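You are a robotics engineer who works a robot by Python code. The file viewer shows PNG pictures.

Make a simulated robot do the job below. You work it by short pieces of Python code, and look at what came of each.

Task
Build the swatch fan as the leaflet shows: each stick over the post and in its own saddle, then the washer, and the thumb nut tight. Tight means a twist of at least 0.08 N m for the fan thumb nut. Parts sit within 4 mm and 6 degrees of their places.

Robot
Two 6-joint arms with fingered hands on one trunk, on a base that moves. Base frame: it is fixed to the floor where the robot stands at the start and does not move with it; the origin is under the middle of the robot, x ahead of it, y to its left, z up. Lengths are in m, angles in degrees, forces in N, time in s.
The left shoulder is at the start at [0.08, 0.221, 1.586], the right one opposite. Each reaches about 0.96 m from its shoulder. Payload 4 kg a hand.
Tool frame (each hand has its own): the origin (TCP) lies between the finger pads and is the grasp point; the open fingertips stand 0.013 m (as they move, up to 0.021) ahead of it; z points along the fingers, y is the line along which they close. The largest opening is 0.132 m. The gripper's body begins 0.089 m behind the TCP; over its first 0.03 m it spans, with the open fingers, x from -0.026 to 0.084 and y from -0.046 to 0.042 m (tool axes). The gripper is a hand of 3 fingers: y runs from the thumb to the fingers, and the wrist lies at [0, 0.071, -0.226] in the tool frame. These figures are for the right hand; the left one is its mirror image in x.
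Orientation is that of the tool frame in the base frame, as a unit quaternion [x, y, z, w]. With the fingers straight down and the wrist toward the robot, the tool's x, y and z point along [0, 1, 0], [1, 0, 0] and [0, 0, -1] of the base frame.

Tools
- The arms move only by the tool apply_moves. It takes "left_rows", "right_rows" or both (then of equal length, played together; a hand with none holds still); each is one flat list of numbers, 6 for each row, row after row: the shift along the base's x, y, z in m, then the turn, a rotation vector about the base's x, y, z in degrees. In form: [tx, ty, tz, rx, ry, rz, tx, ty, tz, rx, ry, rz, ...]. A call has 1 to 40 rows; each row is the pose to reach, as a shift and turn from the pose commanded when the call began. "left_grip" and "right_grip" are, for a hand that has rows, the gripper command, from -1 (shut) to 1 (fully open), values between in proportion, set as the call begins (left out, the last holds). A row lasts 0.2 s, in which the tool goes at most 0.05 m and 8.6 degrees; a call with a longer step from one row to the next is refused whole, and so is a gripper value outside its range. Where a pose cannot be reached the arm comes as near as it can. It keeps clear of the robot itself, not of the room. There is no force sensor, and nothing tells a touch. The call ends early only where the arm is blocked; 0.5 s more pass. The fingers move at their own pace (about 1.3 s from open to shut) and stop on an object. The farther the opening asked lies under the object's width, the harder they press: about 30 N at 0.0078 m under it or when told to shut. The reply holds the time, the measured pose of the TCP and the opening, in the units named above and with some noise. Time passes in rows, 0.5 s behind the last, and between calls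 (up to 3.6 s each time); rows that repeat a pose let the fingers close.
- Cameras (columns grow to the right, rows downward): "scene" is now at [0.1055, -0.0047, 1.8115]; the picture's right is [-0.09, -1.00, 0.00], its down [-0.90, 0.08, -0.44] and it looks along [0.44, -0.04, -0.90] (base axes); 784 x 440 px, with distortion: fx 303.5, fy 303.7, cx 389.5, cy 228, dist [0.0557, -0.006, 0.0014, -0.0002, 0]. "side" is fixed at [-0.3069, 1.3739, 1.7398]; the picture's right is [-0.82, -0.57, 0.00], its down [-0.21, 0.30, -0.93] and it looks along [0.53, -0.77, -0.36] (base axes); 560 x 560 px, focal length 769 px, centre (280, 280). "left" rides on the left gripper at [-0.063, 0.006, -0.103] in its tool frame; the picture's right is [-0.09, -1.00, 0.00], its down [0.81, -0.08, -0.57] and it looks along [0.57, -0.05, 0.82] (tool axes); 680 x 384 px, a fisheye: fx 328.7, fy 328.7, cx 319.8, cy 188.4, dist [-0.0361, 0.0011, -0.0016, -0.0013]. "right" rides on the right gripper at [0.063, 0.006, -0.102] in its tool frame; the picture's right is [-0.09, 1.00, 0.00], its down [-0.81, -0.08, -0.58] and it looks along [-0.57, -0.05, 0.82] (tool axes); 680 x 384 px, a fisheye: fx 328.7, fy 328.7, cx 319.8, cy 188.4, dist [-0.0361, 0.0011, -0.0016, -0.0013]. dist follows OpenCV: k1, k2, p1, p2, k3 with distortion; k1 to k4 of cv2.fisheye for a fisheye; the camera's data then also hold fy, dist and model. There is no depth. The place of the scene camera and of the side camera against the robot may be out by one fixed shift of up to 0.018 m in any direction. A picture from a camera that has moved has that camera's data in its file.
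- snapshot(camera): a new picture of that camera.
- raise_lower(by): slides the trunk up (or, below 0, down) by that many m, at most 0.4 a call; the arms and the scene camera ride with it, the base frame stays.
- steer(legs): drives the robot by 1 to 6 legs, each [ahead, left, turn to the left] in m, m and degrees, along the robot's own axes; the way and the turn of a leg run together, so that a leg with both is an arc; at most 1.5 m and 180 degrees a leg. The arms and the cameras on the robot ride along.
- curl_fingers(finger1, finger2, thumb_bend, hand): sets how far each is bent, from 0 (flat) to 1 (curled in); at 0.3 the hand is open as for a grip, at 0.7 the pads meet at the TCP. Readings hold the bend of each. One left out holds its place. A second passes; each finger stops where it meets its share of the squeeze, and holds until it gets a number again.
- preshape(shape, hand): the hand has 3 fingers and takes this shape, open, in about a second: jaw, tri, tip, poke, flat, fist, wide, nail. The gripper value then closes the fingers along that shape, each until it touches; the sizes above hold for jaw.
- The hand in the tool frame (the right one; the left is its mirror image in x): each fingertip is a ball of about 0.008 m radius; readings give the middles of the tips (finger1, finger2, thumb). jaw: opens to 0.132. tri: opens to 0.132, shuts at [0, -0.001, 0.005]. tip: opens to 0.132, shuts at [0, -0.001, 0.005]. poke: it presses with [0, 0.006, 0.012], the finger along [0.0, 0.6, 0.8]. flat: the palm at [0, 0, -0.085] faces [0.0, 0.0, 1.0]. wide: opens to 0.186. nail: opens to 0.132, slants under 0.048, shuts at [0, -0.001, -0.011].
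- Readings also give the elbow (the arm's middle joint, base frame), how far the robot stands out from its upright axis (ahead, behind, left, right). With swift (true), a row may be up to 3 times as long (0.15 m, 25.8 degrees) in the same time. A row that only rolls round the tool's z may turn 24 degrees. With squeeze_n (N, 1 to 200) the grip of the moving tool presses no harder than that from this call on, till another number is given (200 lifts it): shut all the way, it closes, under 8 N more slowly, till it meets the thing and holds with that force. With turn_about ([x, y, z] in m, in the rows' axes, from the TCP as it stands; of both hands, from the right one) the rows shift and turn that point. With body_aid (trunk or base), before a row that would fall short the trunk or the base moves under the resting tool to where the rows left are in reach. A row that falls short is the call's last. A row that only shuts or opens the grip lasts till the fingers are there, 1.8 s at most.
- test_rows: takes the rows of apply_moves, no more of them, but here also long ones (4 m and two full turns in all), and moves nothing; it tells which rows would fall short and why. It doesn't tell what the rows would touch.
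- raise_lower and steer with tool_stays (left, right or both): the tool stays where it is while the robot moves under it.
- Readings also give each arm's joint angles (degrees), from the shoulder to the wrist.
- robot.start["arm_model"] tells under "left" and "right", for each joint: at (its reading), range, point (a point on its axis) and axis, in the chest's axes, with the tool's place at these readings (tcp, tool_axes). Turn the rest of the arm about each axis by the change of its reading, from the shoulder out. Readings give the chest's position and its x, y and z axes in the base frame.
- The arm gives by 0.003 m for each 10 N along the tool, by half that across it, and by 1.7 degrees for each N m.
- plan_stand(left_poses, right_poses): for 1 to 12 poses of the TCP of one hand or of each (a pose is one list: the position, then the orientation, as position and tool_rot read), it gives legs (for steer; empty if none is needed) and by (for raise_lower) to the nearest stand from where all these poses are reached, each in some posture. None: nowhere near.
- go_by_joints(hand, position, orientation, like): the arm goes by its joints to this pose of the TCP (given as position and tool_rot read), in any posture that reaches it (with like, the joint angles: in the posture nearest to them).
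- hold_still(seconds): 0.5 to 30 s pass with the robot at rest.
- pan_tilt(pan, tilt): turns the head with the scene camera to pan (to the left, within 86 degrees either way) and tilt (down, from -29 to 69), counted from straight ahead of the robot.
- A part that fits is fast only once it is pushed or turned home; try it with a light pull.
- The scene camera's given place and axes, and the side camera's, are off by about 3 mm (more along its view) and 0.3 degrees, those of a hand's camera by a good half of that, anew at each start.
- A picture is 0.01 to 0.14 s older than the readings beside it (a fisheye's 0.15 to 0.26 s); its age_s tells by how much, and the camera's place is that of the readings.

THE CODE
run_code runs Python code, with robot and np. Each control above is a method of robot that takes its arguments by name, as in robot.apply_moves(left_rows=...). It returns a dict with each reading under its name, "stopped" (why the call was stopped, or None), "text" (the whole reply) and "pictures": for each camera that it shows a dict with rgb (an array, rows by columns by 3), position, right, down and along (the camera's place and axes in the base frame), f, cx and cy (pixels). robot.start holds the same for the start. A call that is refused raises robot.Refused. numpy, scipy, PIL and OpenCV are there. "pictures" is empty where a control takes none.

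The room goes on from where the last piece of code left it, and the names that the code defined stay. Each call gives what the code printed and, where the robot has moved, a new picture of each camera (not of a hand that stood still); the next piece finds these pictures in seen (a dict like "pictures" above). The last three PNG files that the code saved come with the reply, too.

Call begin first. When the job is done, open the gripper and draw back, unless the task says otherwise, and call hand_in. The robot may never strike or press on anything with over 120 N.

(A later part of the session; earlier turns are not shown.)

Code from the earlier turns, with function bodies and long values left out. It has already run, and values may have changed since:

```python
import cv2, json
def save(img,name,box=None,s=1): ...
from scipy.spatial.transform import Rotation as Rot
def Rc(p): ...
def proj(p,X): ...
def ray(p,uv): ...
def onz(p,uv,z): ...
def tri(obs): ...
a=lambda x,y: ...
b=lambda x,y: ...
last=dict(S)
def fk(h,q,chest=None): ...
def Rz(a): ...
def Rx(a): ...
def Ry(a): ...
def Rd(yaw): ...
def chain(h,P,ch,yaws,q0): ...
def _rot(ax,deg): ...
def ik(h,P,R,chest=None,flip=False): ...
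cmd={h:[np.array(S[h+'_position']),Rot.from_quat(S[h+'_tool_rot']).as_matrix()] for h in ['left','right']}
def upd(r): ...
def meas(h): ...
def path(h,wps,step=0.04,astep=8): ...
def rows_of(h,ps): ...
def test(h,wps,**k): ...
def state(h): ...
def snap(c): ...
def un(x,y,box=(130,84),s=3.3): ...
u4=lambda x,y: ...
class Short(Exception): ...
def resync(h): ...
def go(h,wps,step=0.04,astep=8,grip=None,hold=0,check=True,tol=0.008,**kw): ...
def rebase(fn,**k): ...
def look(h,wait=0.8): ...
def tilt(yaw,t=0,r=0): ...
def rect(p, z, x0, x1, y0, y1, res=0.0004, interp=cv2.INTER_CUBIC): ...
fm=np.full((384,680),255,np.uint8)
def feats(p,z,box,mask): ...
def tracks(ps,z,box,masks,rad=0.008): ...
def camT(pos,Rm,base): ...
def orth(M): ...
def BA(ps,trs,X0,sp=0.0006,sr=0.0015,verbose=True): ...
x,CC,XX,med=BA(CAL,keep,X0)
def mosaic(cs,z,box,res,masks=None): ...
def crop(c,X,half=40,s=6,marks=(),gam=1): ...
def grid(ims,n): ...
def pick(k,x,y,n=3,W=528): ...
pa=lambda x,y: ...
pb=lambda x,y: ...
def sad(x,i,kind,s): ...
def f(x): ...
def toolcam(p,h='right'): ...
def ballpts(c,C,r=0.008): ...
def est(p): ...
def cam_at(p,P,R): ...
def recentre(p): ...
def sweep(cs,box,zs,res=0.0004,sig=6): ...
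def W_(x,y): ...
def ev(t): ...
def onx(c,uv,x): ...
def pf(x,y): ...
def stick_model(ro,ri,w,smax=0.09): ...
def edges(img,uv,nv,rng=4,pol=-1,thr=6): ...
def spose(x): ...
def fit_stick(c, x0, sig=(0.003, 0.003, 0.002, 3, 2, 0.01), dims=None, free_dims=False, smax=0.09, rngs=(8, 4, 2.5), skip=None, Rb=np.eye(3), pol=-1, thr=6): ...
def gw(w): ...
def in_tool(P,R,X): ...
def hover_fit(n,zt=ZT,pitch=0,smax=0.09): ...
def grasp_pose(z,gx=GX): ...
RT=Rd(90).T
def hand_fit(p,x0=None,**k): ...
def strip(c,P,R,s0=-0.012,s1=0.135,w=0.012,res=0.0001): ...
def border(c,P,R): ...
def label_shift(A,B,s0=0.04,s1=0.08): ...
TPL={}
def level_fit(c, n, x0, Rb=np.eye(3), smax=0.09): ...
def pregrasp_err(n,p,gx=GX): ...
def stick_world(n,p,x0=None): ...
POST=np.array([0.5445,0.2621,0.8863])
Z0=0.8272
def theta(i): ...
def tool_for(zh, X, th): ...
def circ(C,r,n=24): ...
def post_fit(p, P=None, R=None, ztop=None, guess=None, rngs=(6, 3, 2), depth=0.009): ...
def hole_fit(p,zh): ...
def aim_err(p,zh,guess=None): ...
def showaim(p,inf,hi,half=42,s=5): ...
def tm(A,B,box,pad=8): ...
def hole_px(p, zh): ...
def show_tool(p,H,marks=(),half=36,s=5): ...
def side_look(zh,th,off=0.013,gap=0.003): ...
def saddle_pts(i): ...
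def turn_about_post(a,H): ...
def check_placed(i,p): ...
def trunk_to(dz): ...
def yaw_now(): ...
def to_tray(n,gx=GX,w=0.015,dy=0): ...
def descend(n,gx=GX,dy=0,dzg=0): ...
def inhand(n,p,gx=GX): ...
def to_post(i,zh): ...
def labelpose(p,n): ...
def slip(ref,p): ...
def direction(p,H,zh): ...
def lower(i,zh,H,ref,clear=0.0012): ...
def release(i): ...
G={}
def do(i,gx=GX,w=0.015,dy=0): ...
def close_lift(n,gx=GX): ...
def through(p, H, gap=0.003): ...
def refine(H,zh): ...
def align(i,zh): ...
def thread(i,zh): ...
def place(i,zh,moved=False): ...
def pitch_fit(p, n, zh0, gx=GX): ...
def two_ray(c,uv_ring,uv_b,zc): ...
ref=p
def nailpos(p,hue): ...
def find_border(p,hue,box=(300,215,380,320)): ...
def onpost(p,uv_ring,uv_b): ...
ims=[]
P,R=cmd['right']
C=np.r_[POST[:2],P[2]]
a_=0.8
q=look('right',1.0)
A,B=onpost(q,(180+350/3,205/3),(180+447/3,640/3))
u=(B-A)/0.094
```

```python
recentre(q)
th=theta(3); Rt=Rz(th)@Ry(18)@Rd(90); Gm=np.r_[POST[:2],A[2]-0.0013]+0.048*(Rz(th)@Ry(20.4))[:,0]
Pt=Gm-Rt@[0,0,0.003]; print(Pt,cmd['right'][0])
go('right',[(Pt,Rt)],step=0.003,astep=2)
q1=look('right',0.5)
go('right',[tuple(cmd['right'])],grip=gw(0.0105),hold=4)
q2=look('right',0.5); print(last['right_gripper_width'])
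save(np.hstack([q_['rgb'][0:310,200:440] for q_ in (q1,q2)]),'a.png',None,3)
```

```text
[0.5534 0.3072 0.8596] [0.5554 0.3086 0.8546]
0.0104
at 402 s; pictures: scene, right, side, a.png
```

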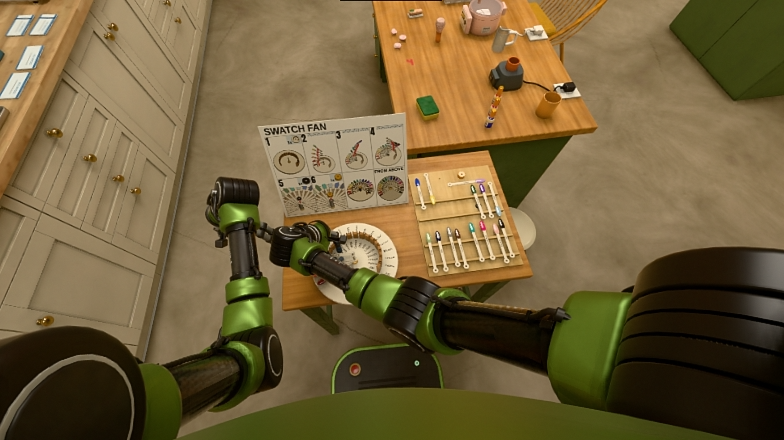

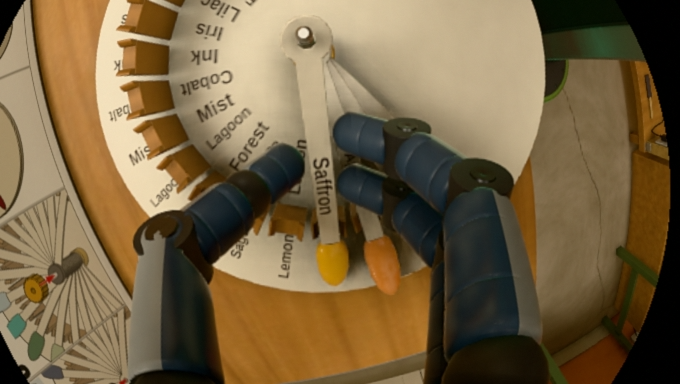

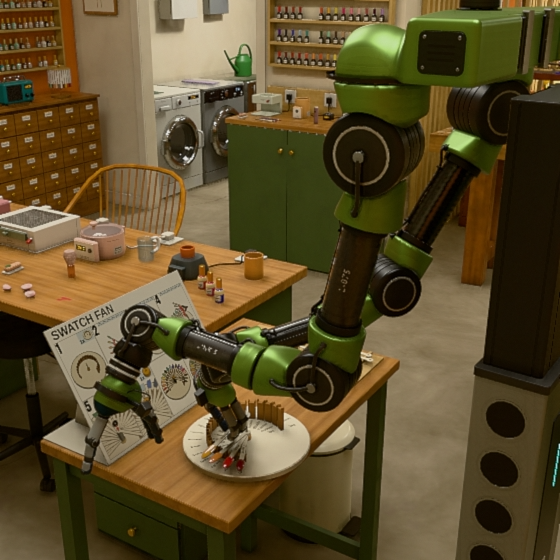

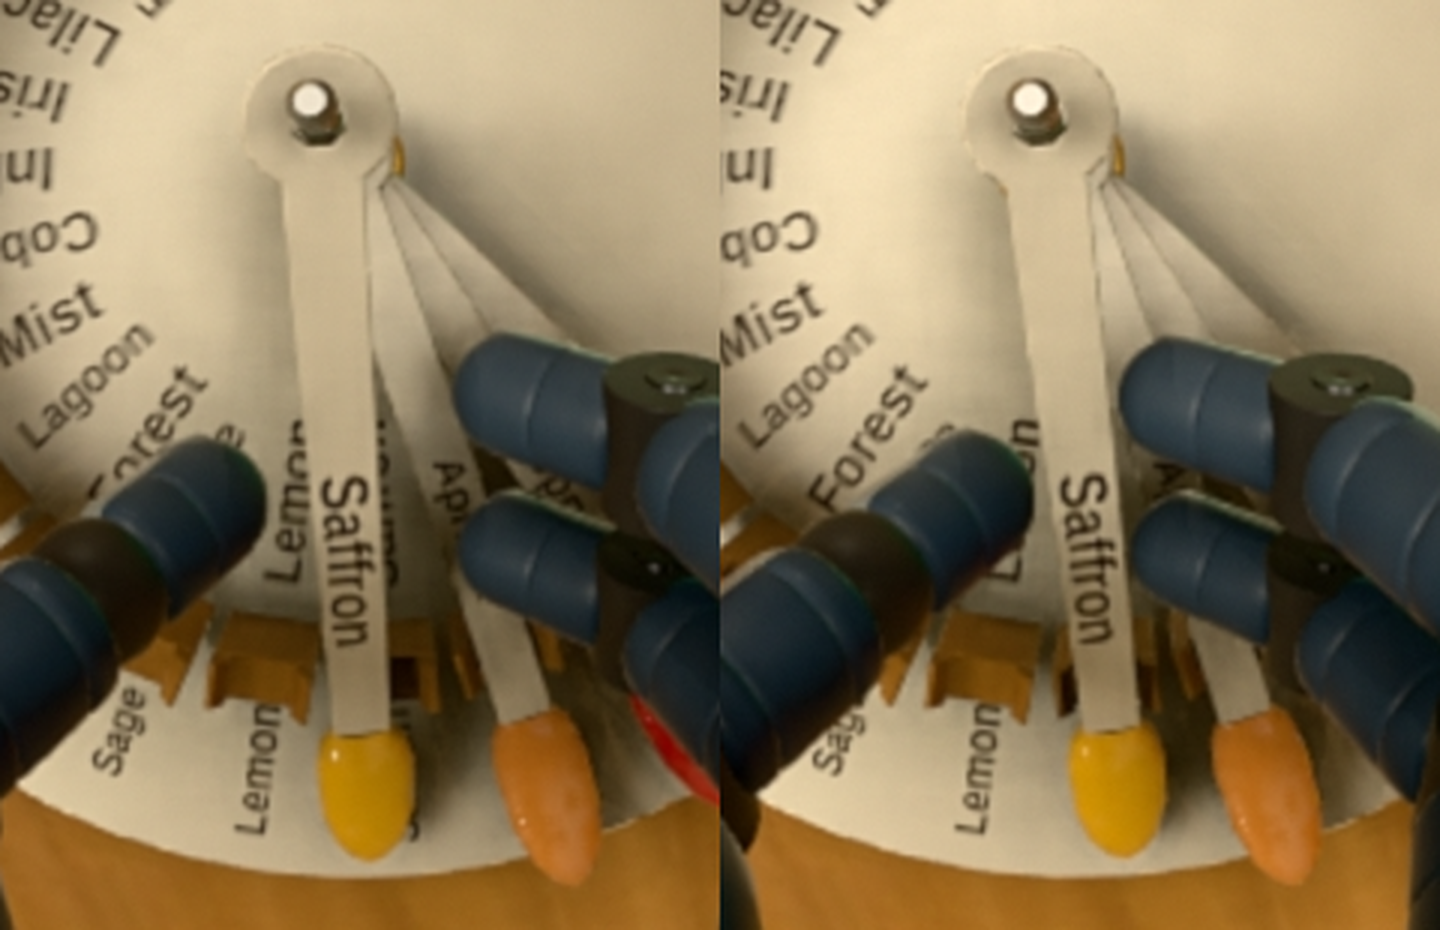

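```python
A,B=onpost(q2,(200+(1040-720)/3,120/3),(200+(1112-720)/3,729/3))
P,R=est(q2); xy,inf=post_fit(q2,P,R,depth=0.005); P=P+np.r_[POST[:2]-xy,0]
for zr in (0.8740,0.8748,0.8756):
    Aw=np.r_[POST[:2],zr]; c=cam_at(q2,P,R); d=ray(c,(200+(1112-720)/3,729/3))[0]; ts=np.arange(0.1,0.25,0.0001); Bs=c['position']+np.outer(ts,d); Bw=Bs[np.abs(np.linalg.norm(Bs-Aw,axis=1)-0.094).argmin()]
    At,Bt=R.T@(Aw-P),R.T@(Bw-P); print(zr,At*1000,Bt*1000,(At+(Bt-At)*At[0]/(At[0]-Bt[0]))*1000,np.degrees(np.arcsin((Aw-Bw)[2]/0.094)))
```

```text
ring z 0.8714 dir 79.1 tilt 20.1 post n 27 [-0.3181  0.7274]
0.874 [48.2368 -0.0778 -1.18  ] [-45.595    0.4932   4.53  ] [0.     0.2158 1.7554] 21.076943792628686
0.8748 [48.4786 -0.0795 -1.9426] [-45.3143   0.5059   4.2454] [0.     0.2231 1.2558] 21.367155767574012
0.8756 [48.7204 -0.0813 -2.7052] [-45.0336   0.5186   3.9607] [0.     0.2304 0.7588] 21.657943994271992
at 402 s; pictures: none, as the robot has not moved
```

```python
cmd['right']=[P,R]
Rt=Rz(th)@Ry(21)@Rd(90); go('right',[(P,Rt)],astep=1.5)
go('right',[tuple(cmd['right'])],grip=-1,squeeze_n=5,hold=8)
g0=look('right'); ims=[g0]
def post_in_tool(p,z,depth=0.005):
    P,R=est(p); xy,inf=post_fit(p,P,R,depth=depth); return R.T@(np.r_[xy,z]-P),inf['n']
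C=np.r_[POST[:2],0.8733]; Hm=cmd['right'][1].T@(C-cmd['right'][0]); print(Hm*1000,post_in_tool(g0,0.8733))
for a_ in (16,11,5.5,0):
    Rt=Rz(th)@Ry(a_)@Rd(90); go('right',[(C-Rt@Hm,Rt)],astep=1); q=look('right',0.5); ims.append(q); s=slip(g0,q); print(a_,s,post_in_tool(q,0.8733))
    if abs(s['nail'][1])>6: break
save(np.hstack([q_['rgb'][0:310,250:390] for q_ in ims]),'a.png',None,2.4)
```

```text
[47.9709 -0.0074  2.3425] (array([ 0.0475, -0.0004,  0.0028]), 27)
16 {'lab': [-0.28, -0.45], 'nail': [-0.93, -12.28]} (array([ 0.0476, -0.0002,  0.004 ]), 27)
at 408 s; pictures: scene, right, side, a.png
```

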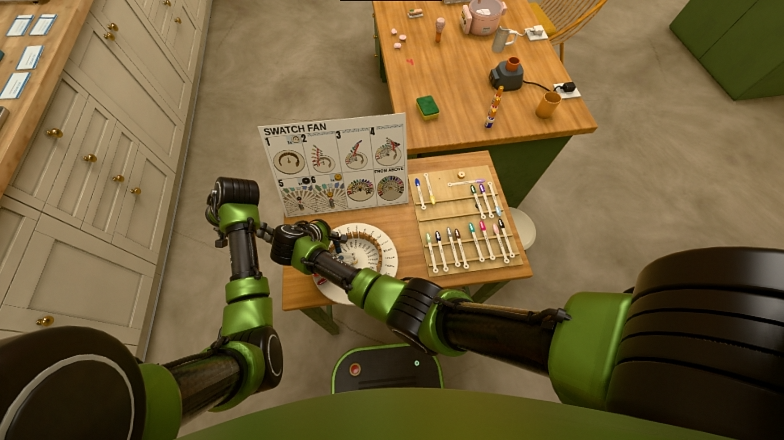

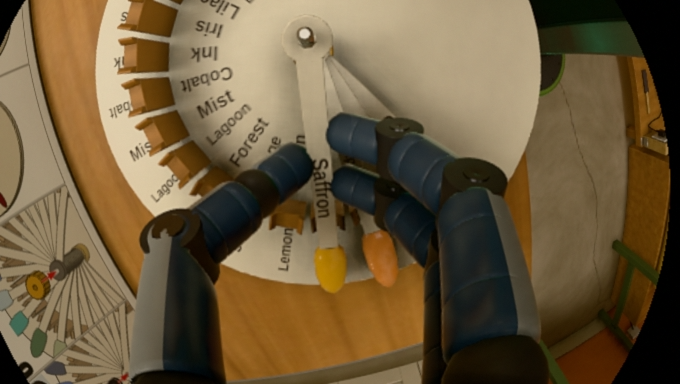

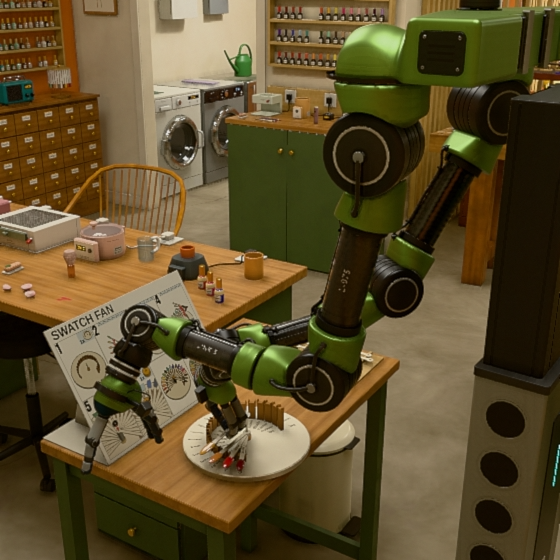

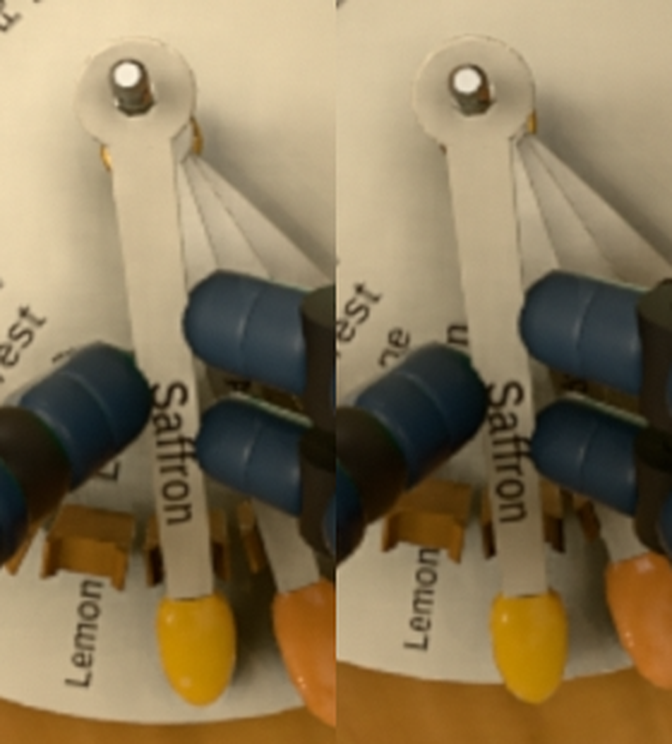

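```python
def border_s(p,zh):
    c=toolcam(p); P,R=spose(np.r_[zh[:4],0,0]); im=strip(c,P,RT@R,0.072,0.112,0.0035,0.0002).astype(np.float32)
    L=np.log(im+10); F=np.dstack([L[...,0]-L[...,1],L[...,2]-L[...,1],0.35*L[...,1]]); F=cv2.GaussianBlur(F,(0,0),1)
    g=np.linalg.norm(F[:,8:]-F[:,:-8],axis=2); pr=np.percentile(g,35,axis=0); s=0.072+0.0002*(4+np.arange(len(pr))); pr[s<0.0765]=0
    k=np.nonzero(pr>0.5*pr.max())[0][0]; k=k+pr[k:k+8].argmax(); lo,hi=max(0,k-6),k+7; w=np.maximum(pr[lo:hi]-0.5*pr[k],0)
    return round(float((w*s[lo:hi]).sum()/w.sum()*1000),1)
zs_=np.array([0.0478,-0.0003,0.0013,0.3,0,0]); print([border_s(q_,zs_) for q_ in ims],[border_s(q_,G['zh']) for q_ in (G['ref'],ref)])
for a_ in (11,5.5,0):
    Rt=Rz(th)@Ry(a_)@Rd(90); go('right',[(C-Rt@Hm,Rt)],astep=1); q=look('right',0.5); ims.append(q); bs=border_s(q,zs_); print(a_,bs,post_in_tool(q,0.8733))
    if abs(bs-border_s(g0,zs_))>3: break
save(np.hstack([q_['rgb'][0:310,250:390] for q_ in ims]),'a.png',None,2.4)
```

```text
[94.3, 93.4] [92.0, 86.9]
11 93.3 (array([ 0.0478, -0.    ,  0.0036]), 27)
5.5 93.9 (array([ 0.048 , -0.0002,  0.0039]), 25)
0 93.5 (array([0.0483, 0.0003, 0.0044]), 26)
at 414 s; pictures: scene, right, side, a.png
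```

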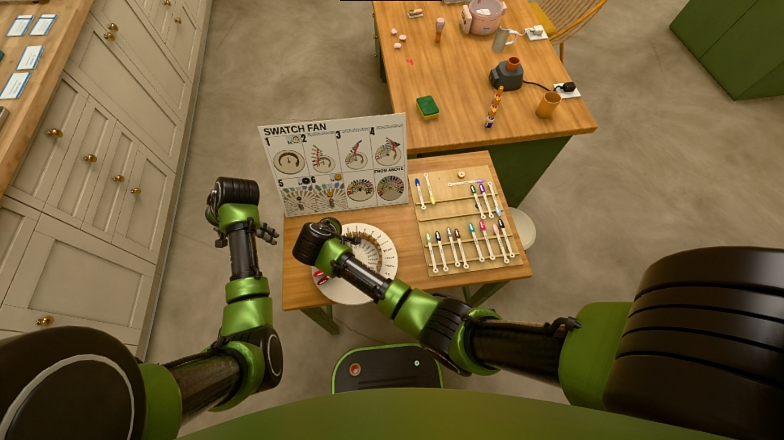

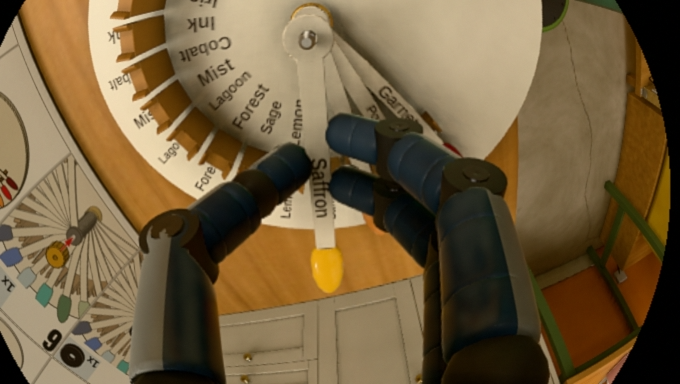

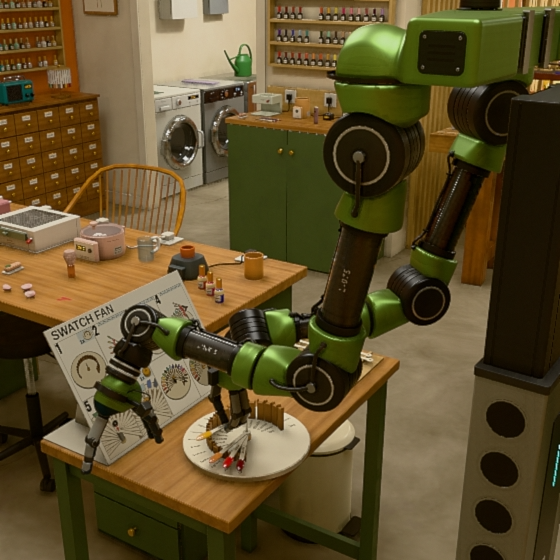

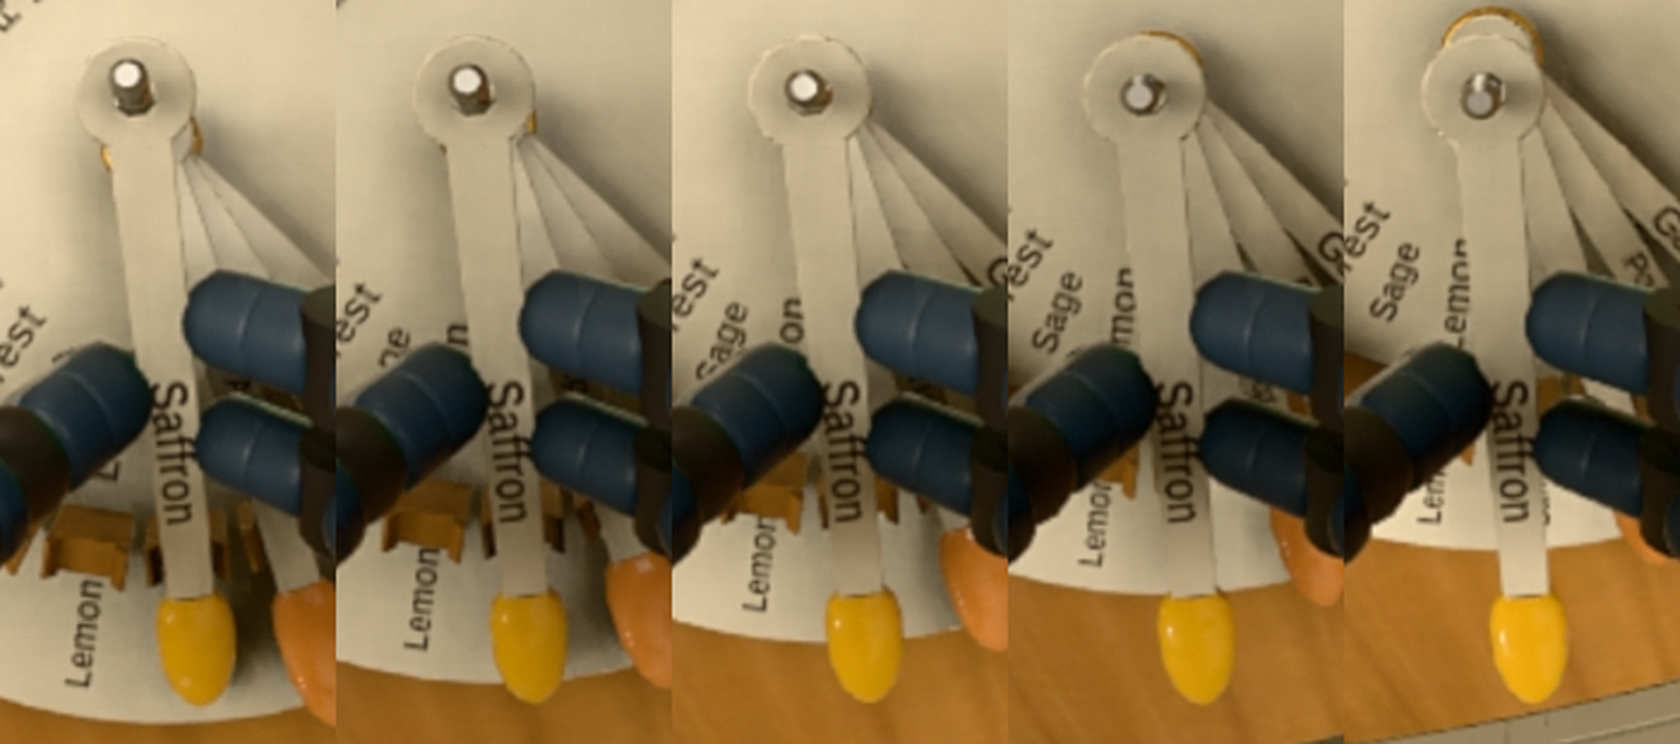

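```python
def slide(i,zh,H,b0,clear=0.0012,dstep=0.005):
    zf=Z0+0.0024*i+0.0123+clear; errs=[]; log=[]; bprev=b0; tries=0; e=np.zeros(3)
    while True:
        P,R=cmd['right']; zoff=np.mean(errs[-4:]) if errs else 0; rem=P[2]+zoff-zf
        if rem<0.0015 and errs: break
        dz=max(0,min(dstep,rem-0.0005)); go('right',[(P+R@e-[0,0,dz],R)],step=0.0017)
        p=look('right',0.4); Pe,Re=est(p); errs.append(Pe[2]-cmd['right'][0][2]); b=border_s(p,zh)
        T,nn=post_in_tool(p,Pe[2]-H[2]-0.001); e=(T-H)*[1,1,0]; log.append((b,round(e[0]*1000,1),round(e[1]*1000,1)))
        if nn<16 or np.linalg.norm(e)>0.002: e=np.zeros(3)
        e=np.where(abs(e)>0.0003,0.6*e,0)
        if b<bprev-1.3 or b<b0-3:
            tries+=1; log.append('back'); 
            if tries>3 or b<b0-4.5: print(log); raise AssertionError('ring drags')
            P,R=cmd['right']; go('right',[(P+R@e+[0,0,0.002],R)]); e=np.zeros(3); b=border_s(look('right',0.4),zh); log.append(b)
        bprev=b
    print('  slide',b0,log)
    d,z,hi=direction(p,H,zh); a_=(theta(i)-d+180)%360-180; assert abs(a_)<3.5,a_
    P,R=cmd['right']; C=P+R@H; Pn=C+Rz(a_)@(P-C); Pn[2]=zf-np.mean(errs[-4:])
    go('right',[(Pn,Rz(a_)@R)]); p=look('right',0.5); d,z,hi=direction(p,H,zh); d=(theta(i)-d+180)%360-180; print('  dir off',round(a_,2),'now',round(d,2),hi['n'],'z',round((est(p)[0][2]-zf)*1000,2))
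    P,R=est(p); im=crop(cam_at(p,P,R),np.r_[POST[:2],Z0+0.0024*i+0.005]+0.082*ev(theta(i)),42,5,[(saddle_pts(i),(0,255,0)),(hi['X']@R.T+P,(0,0,255))])[0]
    assert abs(d)<1.0,'direction'
    return p,im
p,im=slide(3,zs_,np.array([0.0479,0.0,0.0013]),93.5,dstep=0.004); save(im,'a.png',None,1.5)
```

```text
Traceback (most recent call last):
  File "code79", line 24, in <module>
    p,im=slide(3,zs_,np.array([0.0479,0.0,0.0013]),93.5,dstep=0.004); save(im,'a.png',None,1.5)
         ~~~~~^^^^^^^^^^^^^^^^^^^^^^^^^^^^^^^^^^^^^^^^^^^^^^^^^^^^^^
  File "code79", line 8, in slide
    p=look('right',0.4); Pe,Re=est(p); errs.append(Pe[2]-cmd['right'][0][2]); b=border_s(p,zh)
  File "code23", line 3, in look
    upd(robot.hold_still(seconds=wait)); p=dict(snap(h)); p['meas']=meas(h); p['cmd']=(cmd[h][0].copy(),cmd[h][1].copy()); p['q']=last[h+'_joint angles']; p['hand']=h
        ~~~~~~~~~~~~~~~~^^^^^^^^^^^^^^
Refused: 0.4 is not a number from 0.5 to 30
at 415 s; pictures: scene, right, side
```

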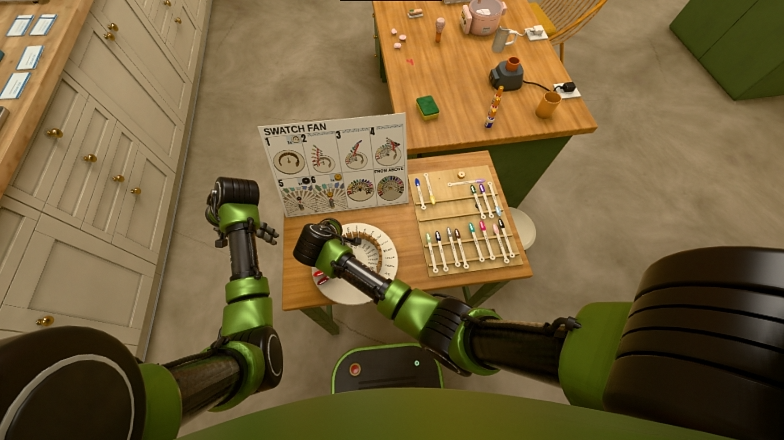

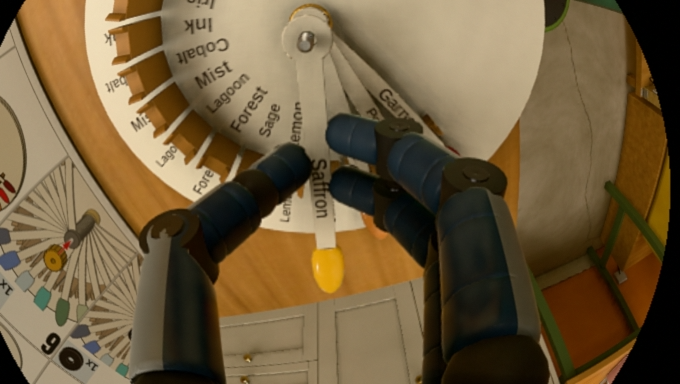

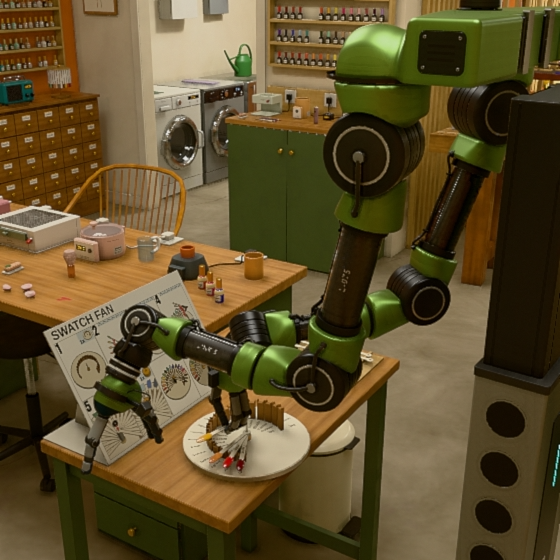

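```python
_look=look
def look(h,wait=0.8): return _look(h,max(wait,0.5))
p,im=slide(3,zs_,np.array([0.0479,0.0,0.0013]),93.5,dstep=0.004); save(im,'a.png',None,1.5)
```

```text
slide 93.5 [(93.4, np.float64(0.5), np.float64(0.6)), (91.6, np.float64(0.6), np.float64(-0.9)), 'back', 93.4, (93.6, np.float64(0.3), np.float64(-0.1)), (93.4, np.float64(0.1), np.float64(0.6)), (93.3, np.float64(0.2), np.float64(-0.2)), (93.7, np.float64(0.2), np.float64(-0.4)), (94.0, np.float64(0.0), np.float64(0.1))]
  dir off 0.64 now 0.01 [24, 14, 56] z 0.11
at 427 s; pictures: scene, right, side, a.png
```

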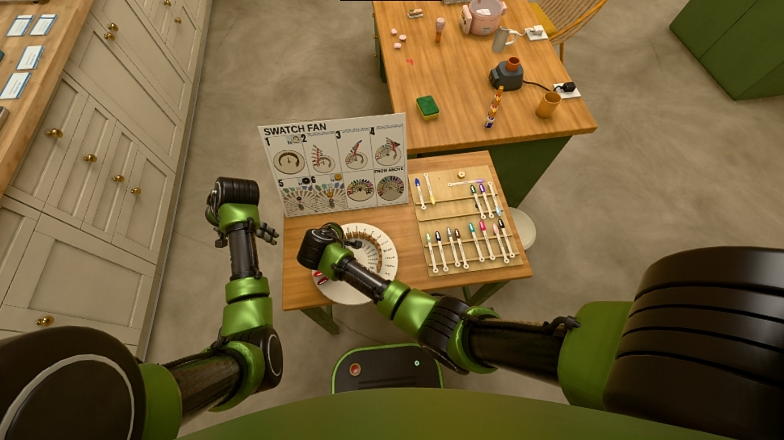

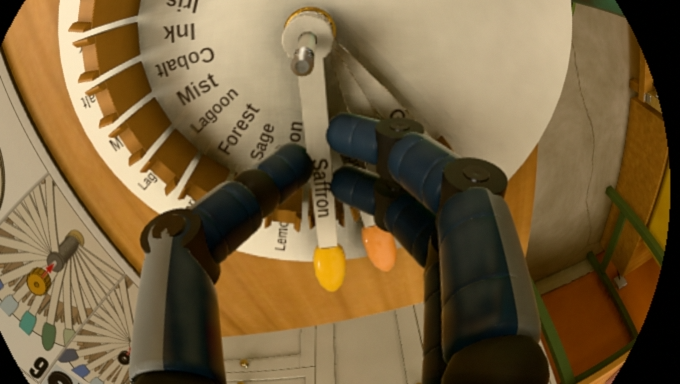

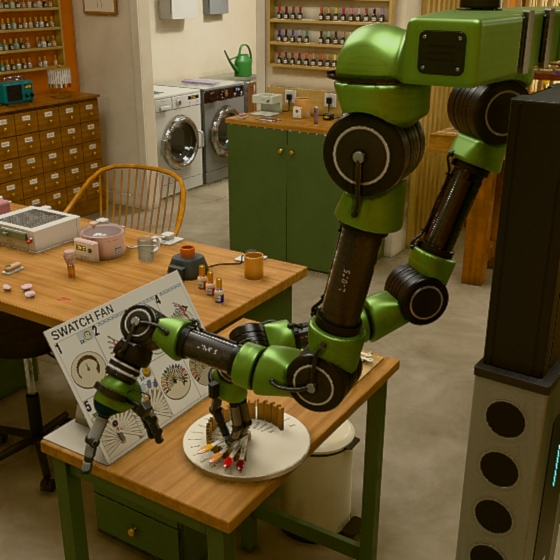

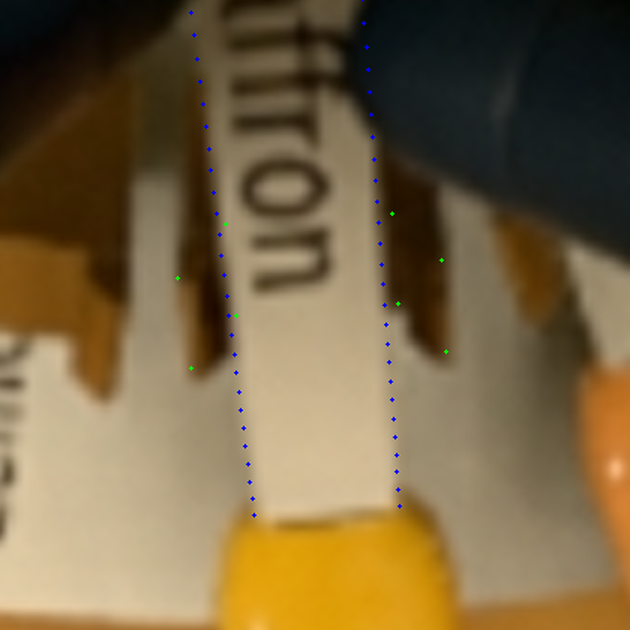

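```python
p,st_=release(3); save(st_,'b.png')
def multi_fit(n,x0,idx):
    # triangulate hole and nail border from several calibrated views
    o1=[];o2=[];ims=[]
    for k in idx:
        c=CC[k]; P,R=spose(x0); uv=proj(c,[P,P+0.094*R[:,0],P+0.06*R[:,0]])
        if not all(45<u<625 and 10<v<378 and fm[int(v),int(u)] for u,v in uv): continue
        z,inf=fit_stick(c,x0,sig=(.004,.004,1e-6,3,1e-3,1e-3),rngs=(8,4,2.5)); P,R=spose(z)
        if inf['n'][1]<12: continue
        im=strip(c,P,R,0.084,0.104,0.0035,0.0002).astype(np.float32); L=np.log(im+10); F=cv2.GaussianBlur(np.dstack([L[...,0]-L[...,1],L[...,2]-L[...,1]]),(0,0),1)
        pr=np.percentile(np.linalg.norm(F[:,8:]-F[:,:-8],axis=2),35,axis=0); s=0.084+0.0002*(4+pr.argmax())
        o1.append((c,proj(c,P)[0])); o2.append((c,proj(c,P+s*R[:,0])[0]))
    A,e1_=tri(o1); B,e2_=tri(o2); u=B-A; L=np.linalg.norm(u)
    x=np.r_[A,np.degrees(np.arctan2(u[1],u[0])),-np.degrees(np.arcsin(u[2]/L)),0]; print(n,len(o1),A*1000,x[3:5],round(L*1000,1),np.abs(e1_).max(),np.abs(e2_).max()); return x
ODD={}
ODD['Lemon']=multi_fit('Lemon',np.array([0.854,-0.0136,0.8116,181,-4.5,0]),range(12))
ODD['Cobalt']=multi_fit('Cobalt',np.array([0.7161,0.0218,0.8215,0,4.5,0]),range(12))
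ODD['Lilac']=multi_fit('Lilac',np.array([0.8065,-0.0880,0.8109,-88.7,0,0]),range(12))
```

```text
placed Saffron (np.float32(-2.0070565e-05), 0.8674201965332031)
Lemon 6 [855.8383  -9.0103 810.4277] [-176.9727   -4.7436] 94.6 0.3 0.3
Cobalt 7 [714.977   20.9807 822.1674] [2.5844 5.0343] 95.3 0.3 1.2
Lilac 6 [807.0172 -87.9318 810.2133] [-87.1203  -0.0652] 94.0 0.4 0.4
at 431 s; pictures: scene, right, side, b.png
```

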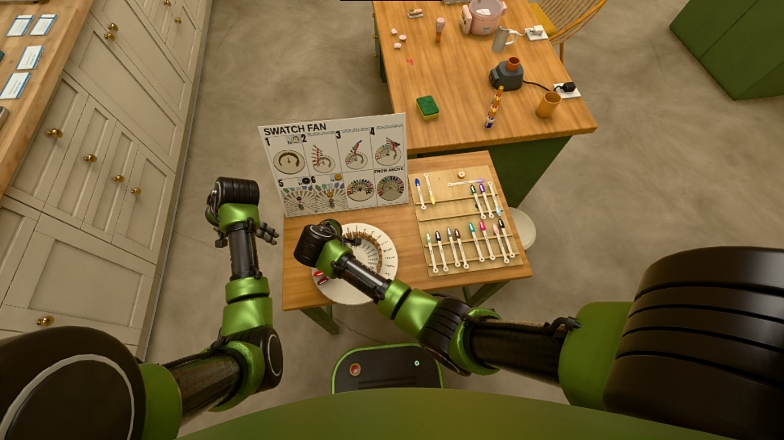

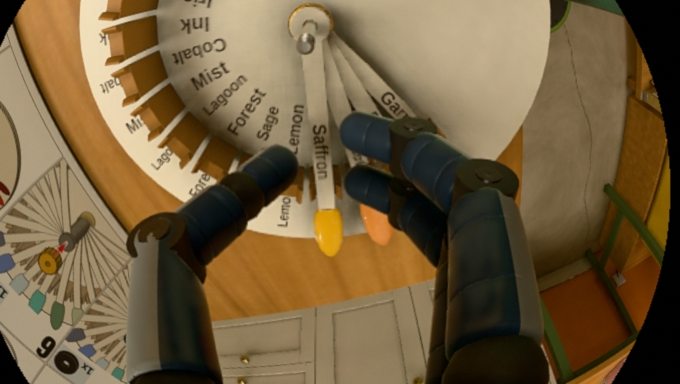

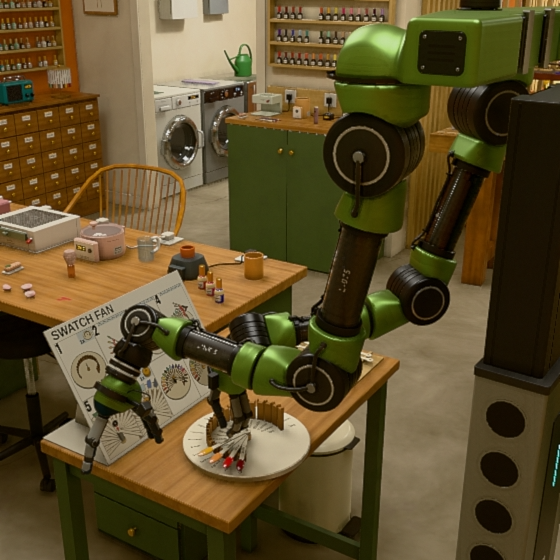

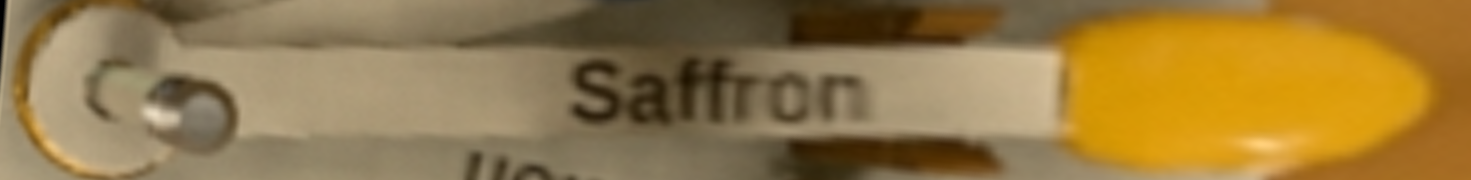

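```python
best=[]
for dz in (0,-0.03):
    ch=np.array([0.113,0.192,1.585+dz])
    for z in (0.88,0.90):
        for x_ in (0.60,0.62,0.64,0.66,0.68):
            m=min(ik('right',[x_,-0.08,z],Rd(y),ch)[1] for y in range(-90,91,15)); best.append((round(m,1),dz,z,x_))
print(sorted(best)[::-1][:6])
for dz in (-0.12,-0.15,-0.18):
    ch=np.array([0.113,0.192,1.585+dz]); print(dz,[round(ik('right',P,Rd(y),ch)[1]) for P,y in (([0.80,-0.012,0.805],-87),([0.80,-0.012,0.87],-87),([0.70,-0.08,0.87],-87),([0.743,-0.226,0.82],-89),([0.765,0.023,0.81],93))])
ims=[]
for k in (8,11,12):
    c=CC[k]; t=np.linspace(0,1,12)[:,None]; E=np.array([0.7394,0.0749,0.8076])+t*np.array([0.15,0.0055,0.255])
    ims.append(crop(c,[0.77,0.076,0.86],100,3,[(E,(255,0,0))])[0])
save(np.hstack(ims),'a.png')
```

```text
[(np.float64(11.3), 0, 0.88, 0.64), (np.float64(10.1), -0.03, 0.88, 0.68), (np.float64(9.9), 0, 0.9, 0.66), (np.float64(6.7), 0, 0.88, 0.62), (np.float64(6.3), -0.03, 0.88, 0.66), (np.float64(5.4), -0.03, 0.9, 0.68)]
-0.12 [-53, 16, 15, -52, -51]
-0.15 [-52, 27, 11, -51, 31]
-0.18 [-50, 22, 7, 21, 26]
at 431 s; pictures: a.png
```

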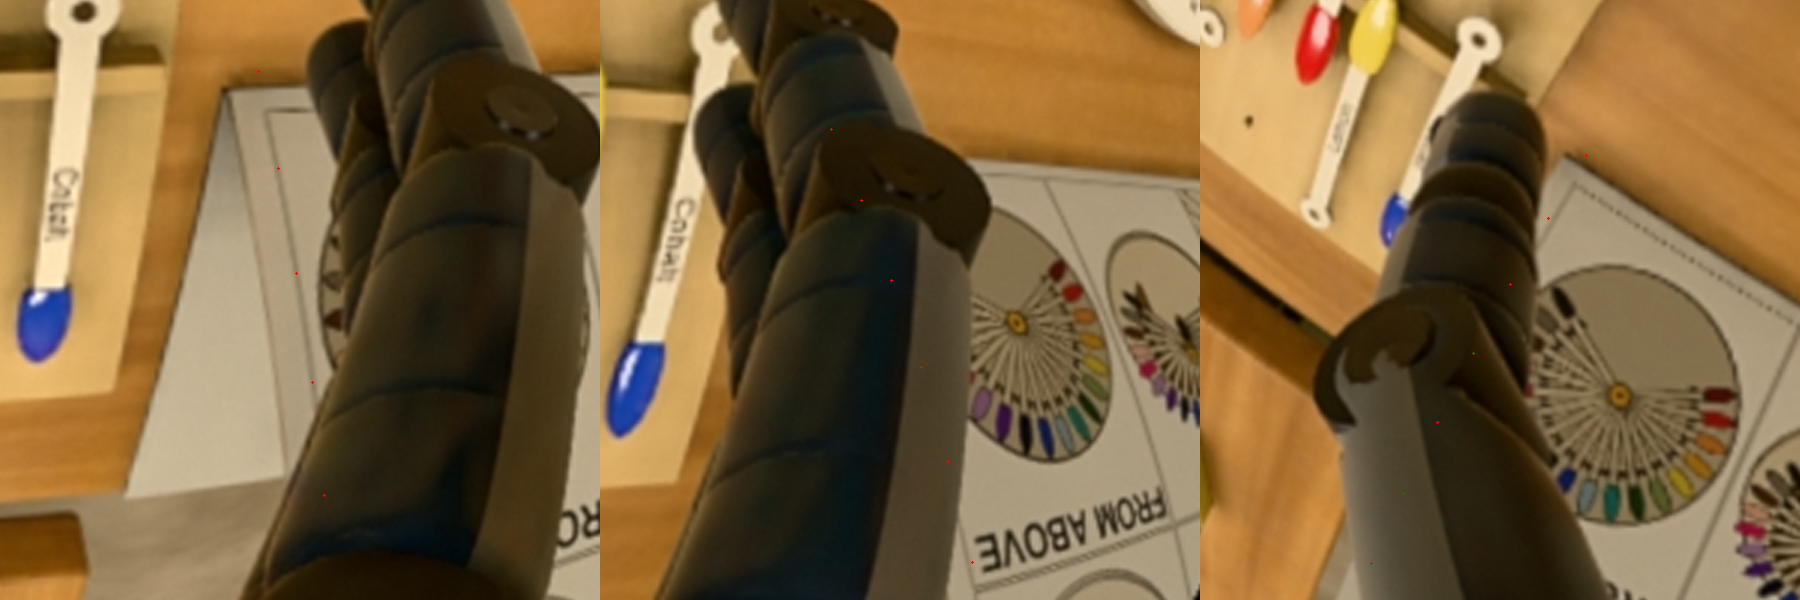

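```python
def uvc(k,x,y): u,v=proj(CC[k],[0.77,0.076,0.86])[0]; return (int(round(u))-100+x/3,int(round(v))-100+y/3)
print(tri([(CC[8],uvc(8,224,90)),(CC[12],uvc(12,363,155))]))
d=ray(CC[8],uvc(8,286,470))[0]; o=CC[8]['position']; nrm=np.array([-0.865,-0.044,0.5]); t=((np.array([0.738,0.063,0.808])-o)@nrm)/(d@nrm); print('edge pt',o+d*t)
state('left'); resync('left')
go('left',[([0.52,0.66,cmd['left'][0][2]+0.06],Rd(-90))]); state('left')
P,R=cmd['right']; go('right',[([*P[:2],0.912],R),([0.58,0.10,0.912],Rd(125)),([0.64,-0.08,0.84],Rd(92))][:2]+[([0.64,-0.08,0.87],Rd(92))])
upd(robot.preshape(shape='nail',hand='right'))
go('right',[tuple(cmd['right'])],grip=gw(0.017),hold=5)
print(last['right_fingertips'],last['trunk travel left (down, up)'])
```

```text
(array([0.7477, 0.0682, 0.8047]), [array([0.2, 0.4]), array([ 0.1, -0.3])])
edge pt [0.7884 0.0663 0.8955]
left P [0.6085 0.5521 0.9195] dP [-1.4 -0.1 -1.3] dR [ 0.0102  0.114  -0.0983] w 0.1318 q [9.5, 4.5, 0.0, 93.8, -37.6, -84.0, -110.5]
left P [0.5204 0.6608 0.9787] dP [ 0.4  0.8 -0.8] dR [ 0.     -0.2292 -0.    ] w 0.1318 q [28.1, -0.2, 0.0, 109.2, -34.4, -87.6, -123.4]
[[0.0116, 0.0168, -0.0099], [-0.0118, 0.017, -0.011], [0.0005, -0.0173, -0.0113]] [-0.758, 0.082]
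at 440 s; pictures: scene, right, left, side
```

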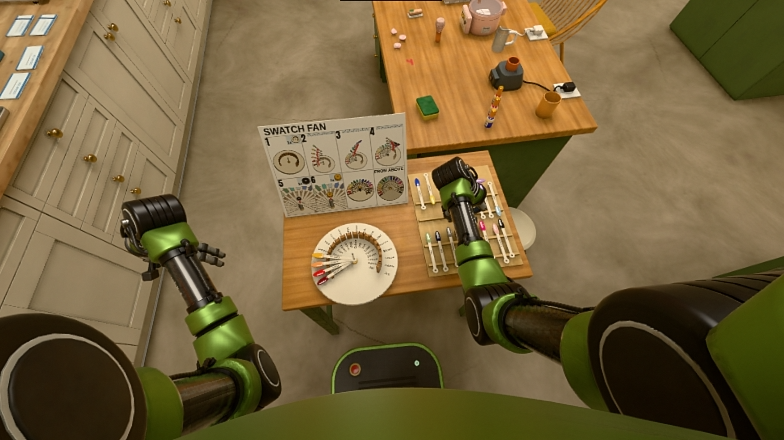

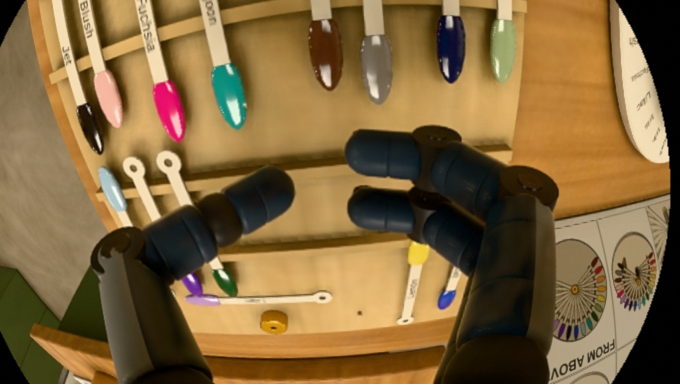

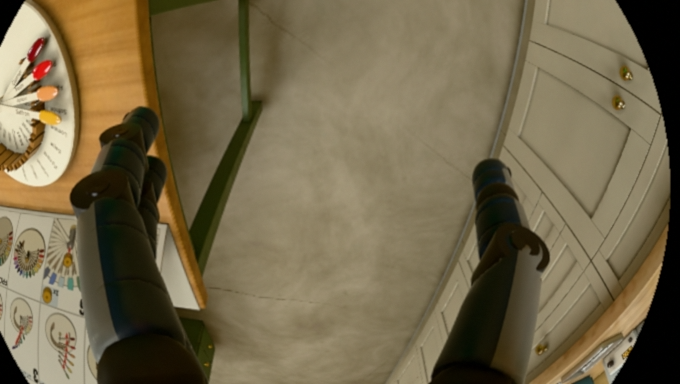

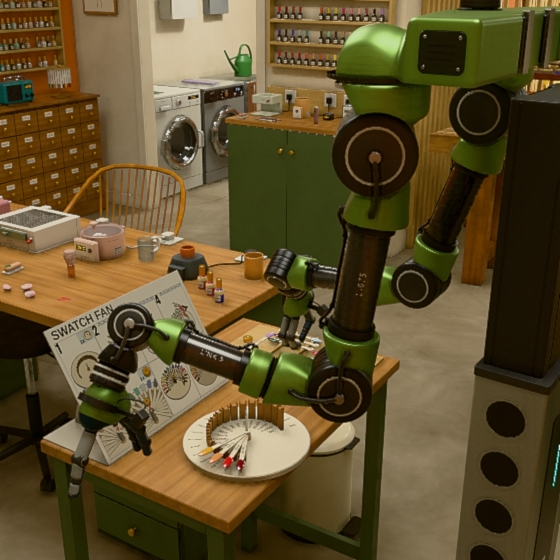

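```python
def trunk_to(dz):
    cur=-(last['trunk travel left (down, up)'][1]-0.002)
    if abs(dz-cur)>0.004:
        P,R=cmd['right']; r=rebase(robot.raise_lower,by=float(dz-cur),tool_stays='right'); upd(robot.hold_still(seconds=0.8))
        cur=-(last['trunk travel left (down, up)'][1]-0.002)
        recentre(look('right')); print('trunk',round(cur,3),((cmd['right'][0]-P)*1000).round(1))
def spin(y0,y1,P=(0.645,-0.08,0.88)):
    go('right',[(P,Rd(y0))]); trunk_to(-0.003)
    go('right',[(P,Rd(y)) for y in np.linspace(y0,y1,5)])
spin(92,-87); state('right')
go('right',[([0.69,-0.08,0.865],Rd(-87))],check=True) if ik('right',[0.69,-0.08,0.865],Rd(-87))[1]>3 else None
trunk_to(-0.12)
go('right',[([0.75,-0.05,0.86],Rd(-87))]); trunk_to(-0.2); state('right')
```

```text
trunk -0.003 [1.  0.4 1. ]
right P [ 0.6456 -0.0796  0.8801] dP [0.6 0.4 0.1] dR [-0.241   0.4521 -0.0213] w 0.0177 q [14.9, 18.7, 0.0, 55.0, 37.5, -88.6, 66.3]
trunk -0.12 [-0.2  0.9  0.6]
trunk -0.2 [-0.4  0.9 -0.1]
right P [ 0.7506 -0.0477  0.8604] dP [0.967  1.4039 0.5228] dR [ 0.1226 -0.0039  0.0013] w 0.0177 q [9.4, 30.6, 0.0, 66.6, 40.5, -103.2, 85.1]
at 460 s; pictures: scene, right, left, side
```

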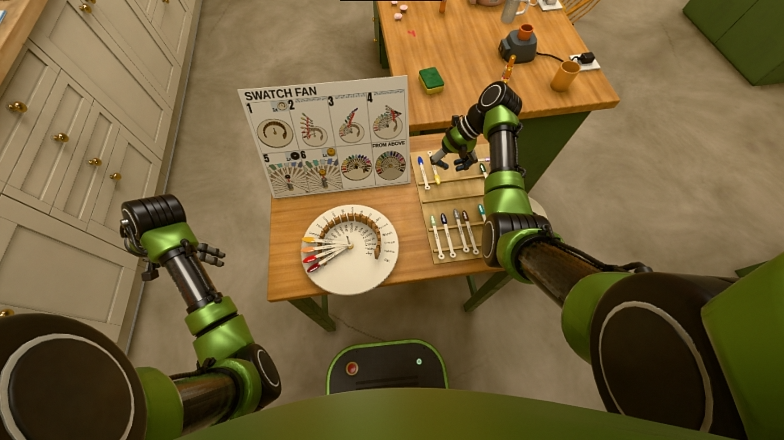

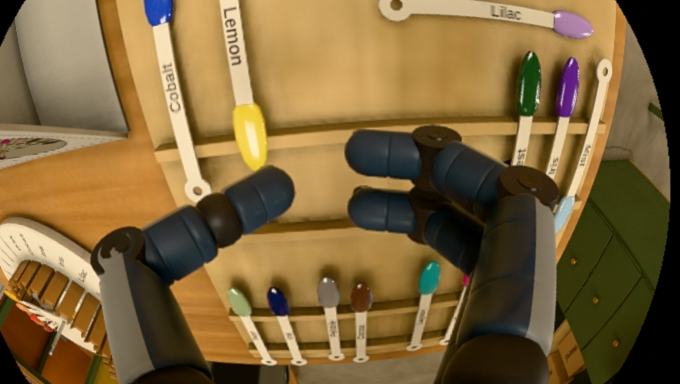

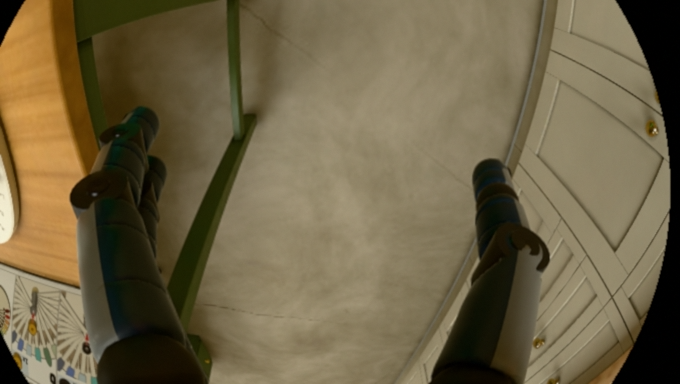

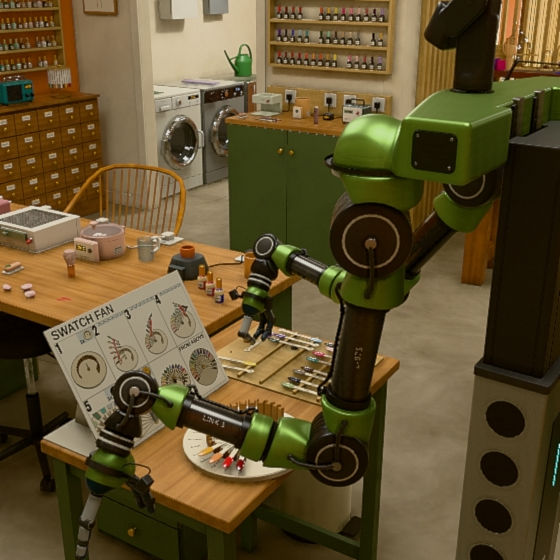

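```python
for n,x0 in ODD.items():
    L=[]
    for cc in CC[:12]:
        P,R=spose(x0); uv=proj(cc,P+np.outer([-0.009,0,0.04,0.06,0.08],R[:,0]))
        if not((uv[:,0]>45)&(uv[:,0]<625)&(uv[:,1]>4)&(uv[:,1]<378)).all() or not all(fm[int(v),int(u)] for u,v in uv): continue
        z,inf=fit_stick(cc,x0,sig=(.001,.001,1e-6,1,1e-3,1e-3),rngs=(3,2.5)); L.append((np.linalg.norm(uv[2]-uv[4]),strip(cc,*spose(z),w=0.009)))
    L.sort(key=lambda t:-t[0]); TPL[n]=np.mean([l[1] for l in L[:3]],0).astype(np.uint8)
x0=ODD['Lemon']; P,R=spose(x0); gx=0.052; Gp=P+gx*R[:,0]; Rg=Rd(x0[3]+90)
go('right',[([*(Gp[:2]+[0,-0.015]),0.85],Rg),([*Gp[:2],0.828],Rg)],step=0.01)
p=look('right'); recentre(p); c=cam_at(p,*cmd['right']); z,inf=fit_stick(c,x0,sig=(.003,.003,1e-6,3,1e-3,1e-3)); print(z[:3]*1000,z[3],inf['n'])
save(p['rgb'],'a.png',(60,0,480,330),3)
```

```text
[854.6143  -7.8612 810.4277] -176.92267622362104 [35, 24, 106]
at 463 s; pictures: scene, right, side, a.png
```

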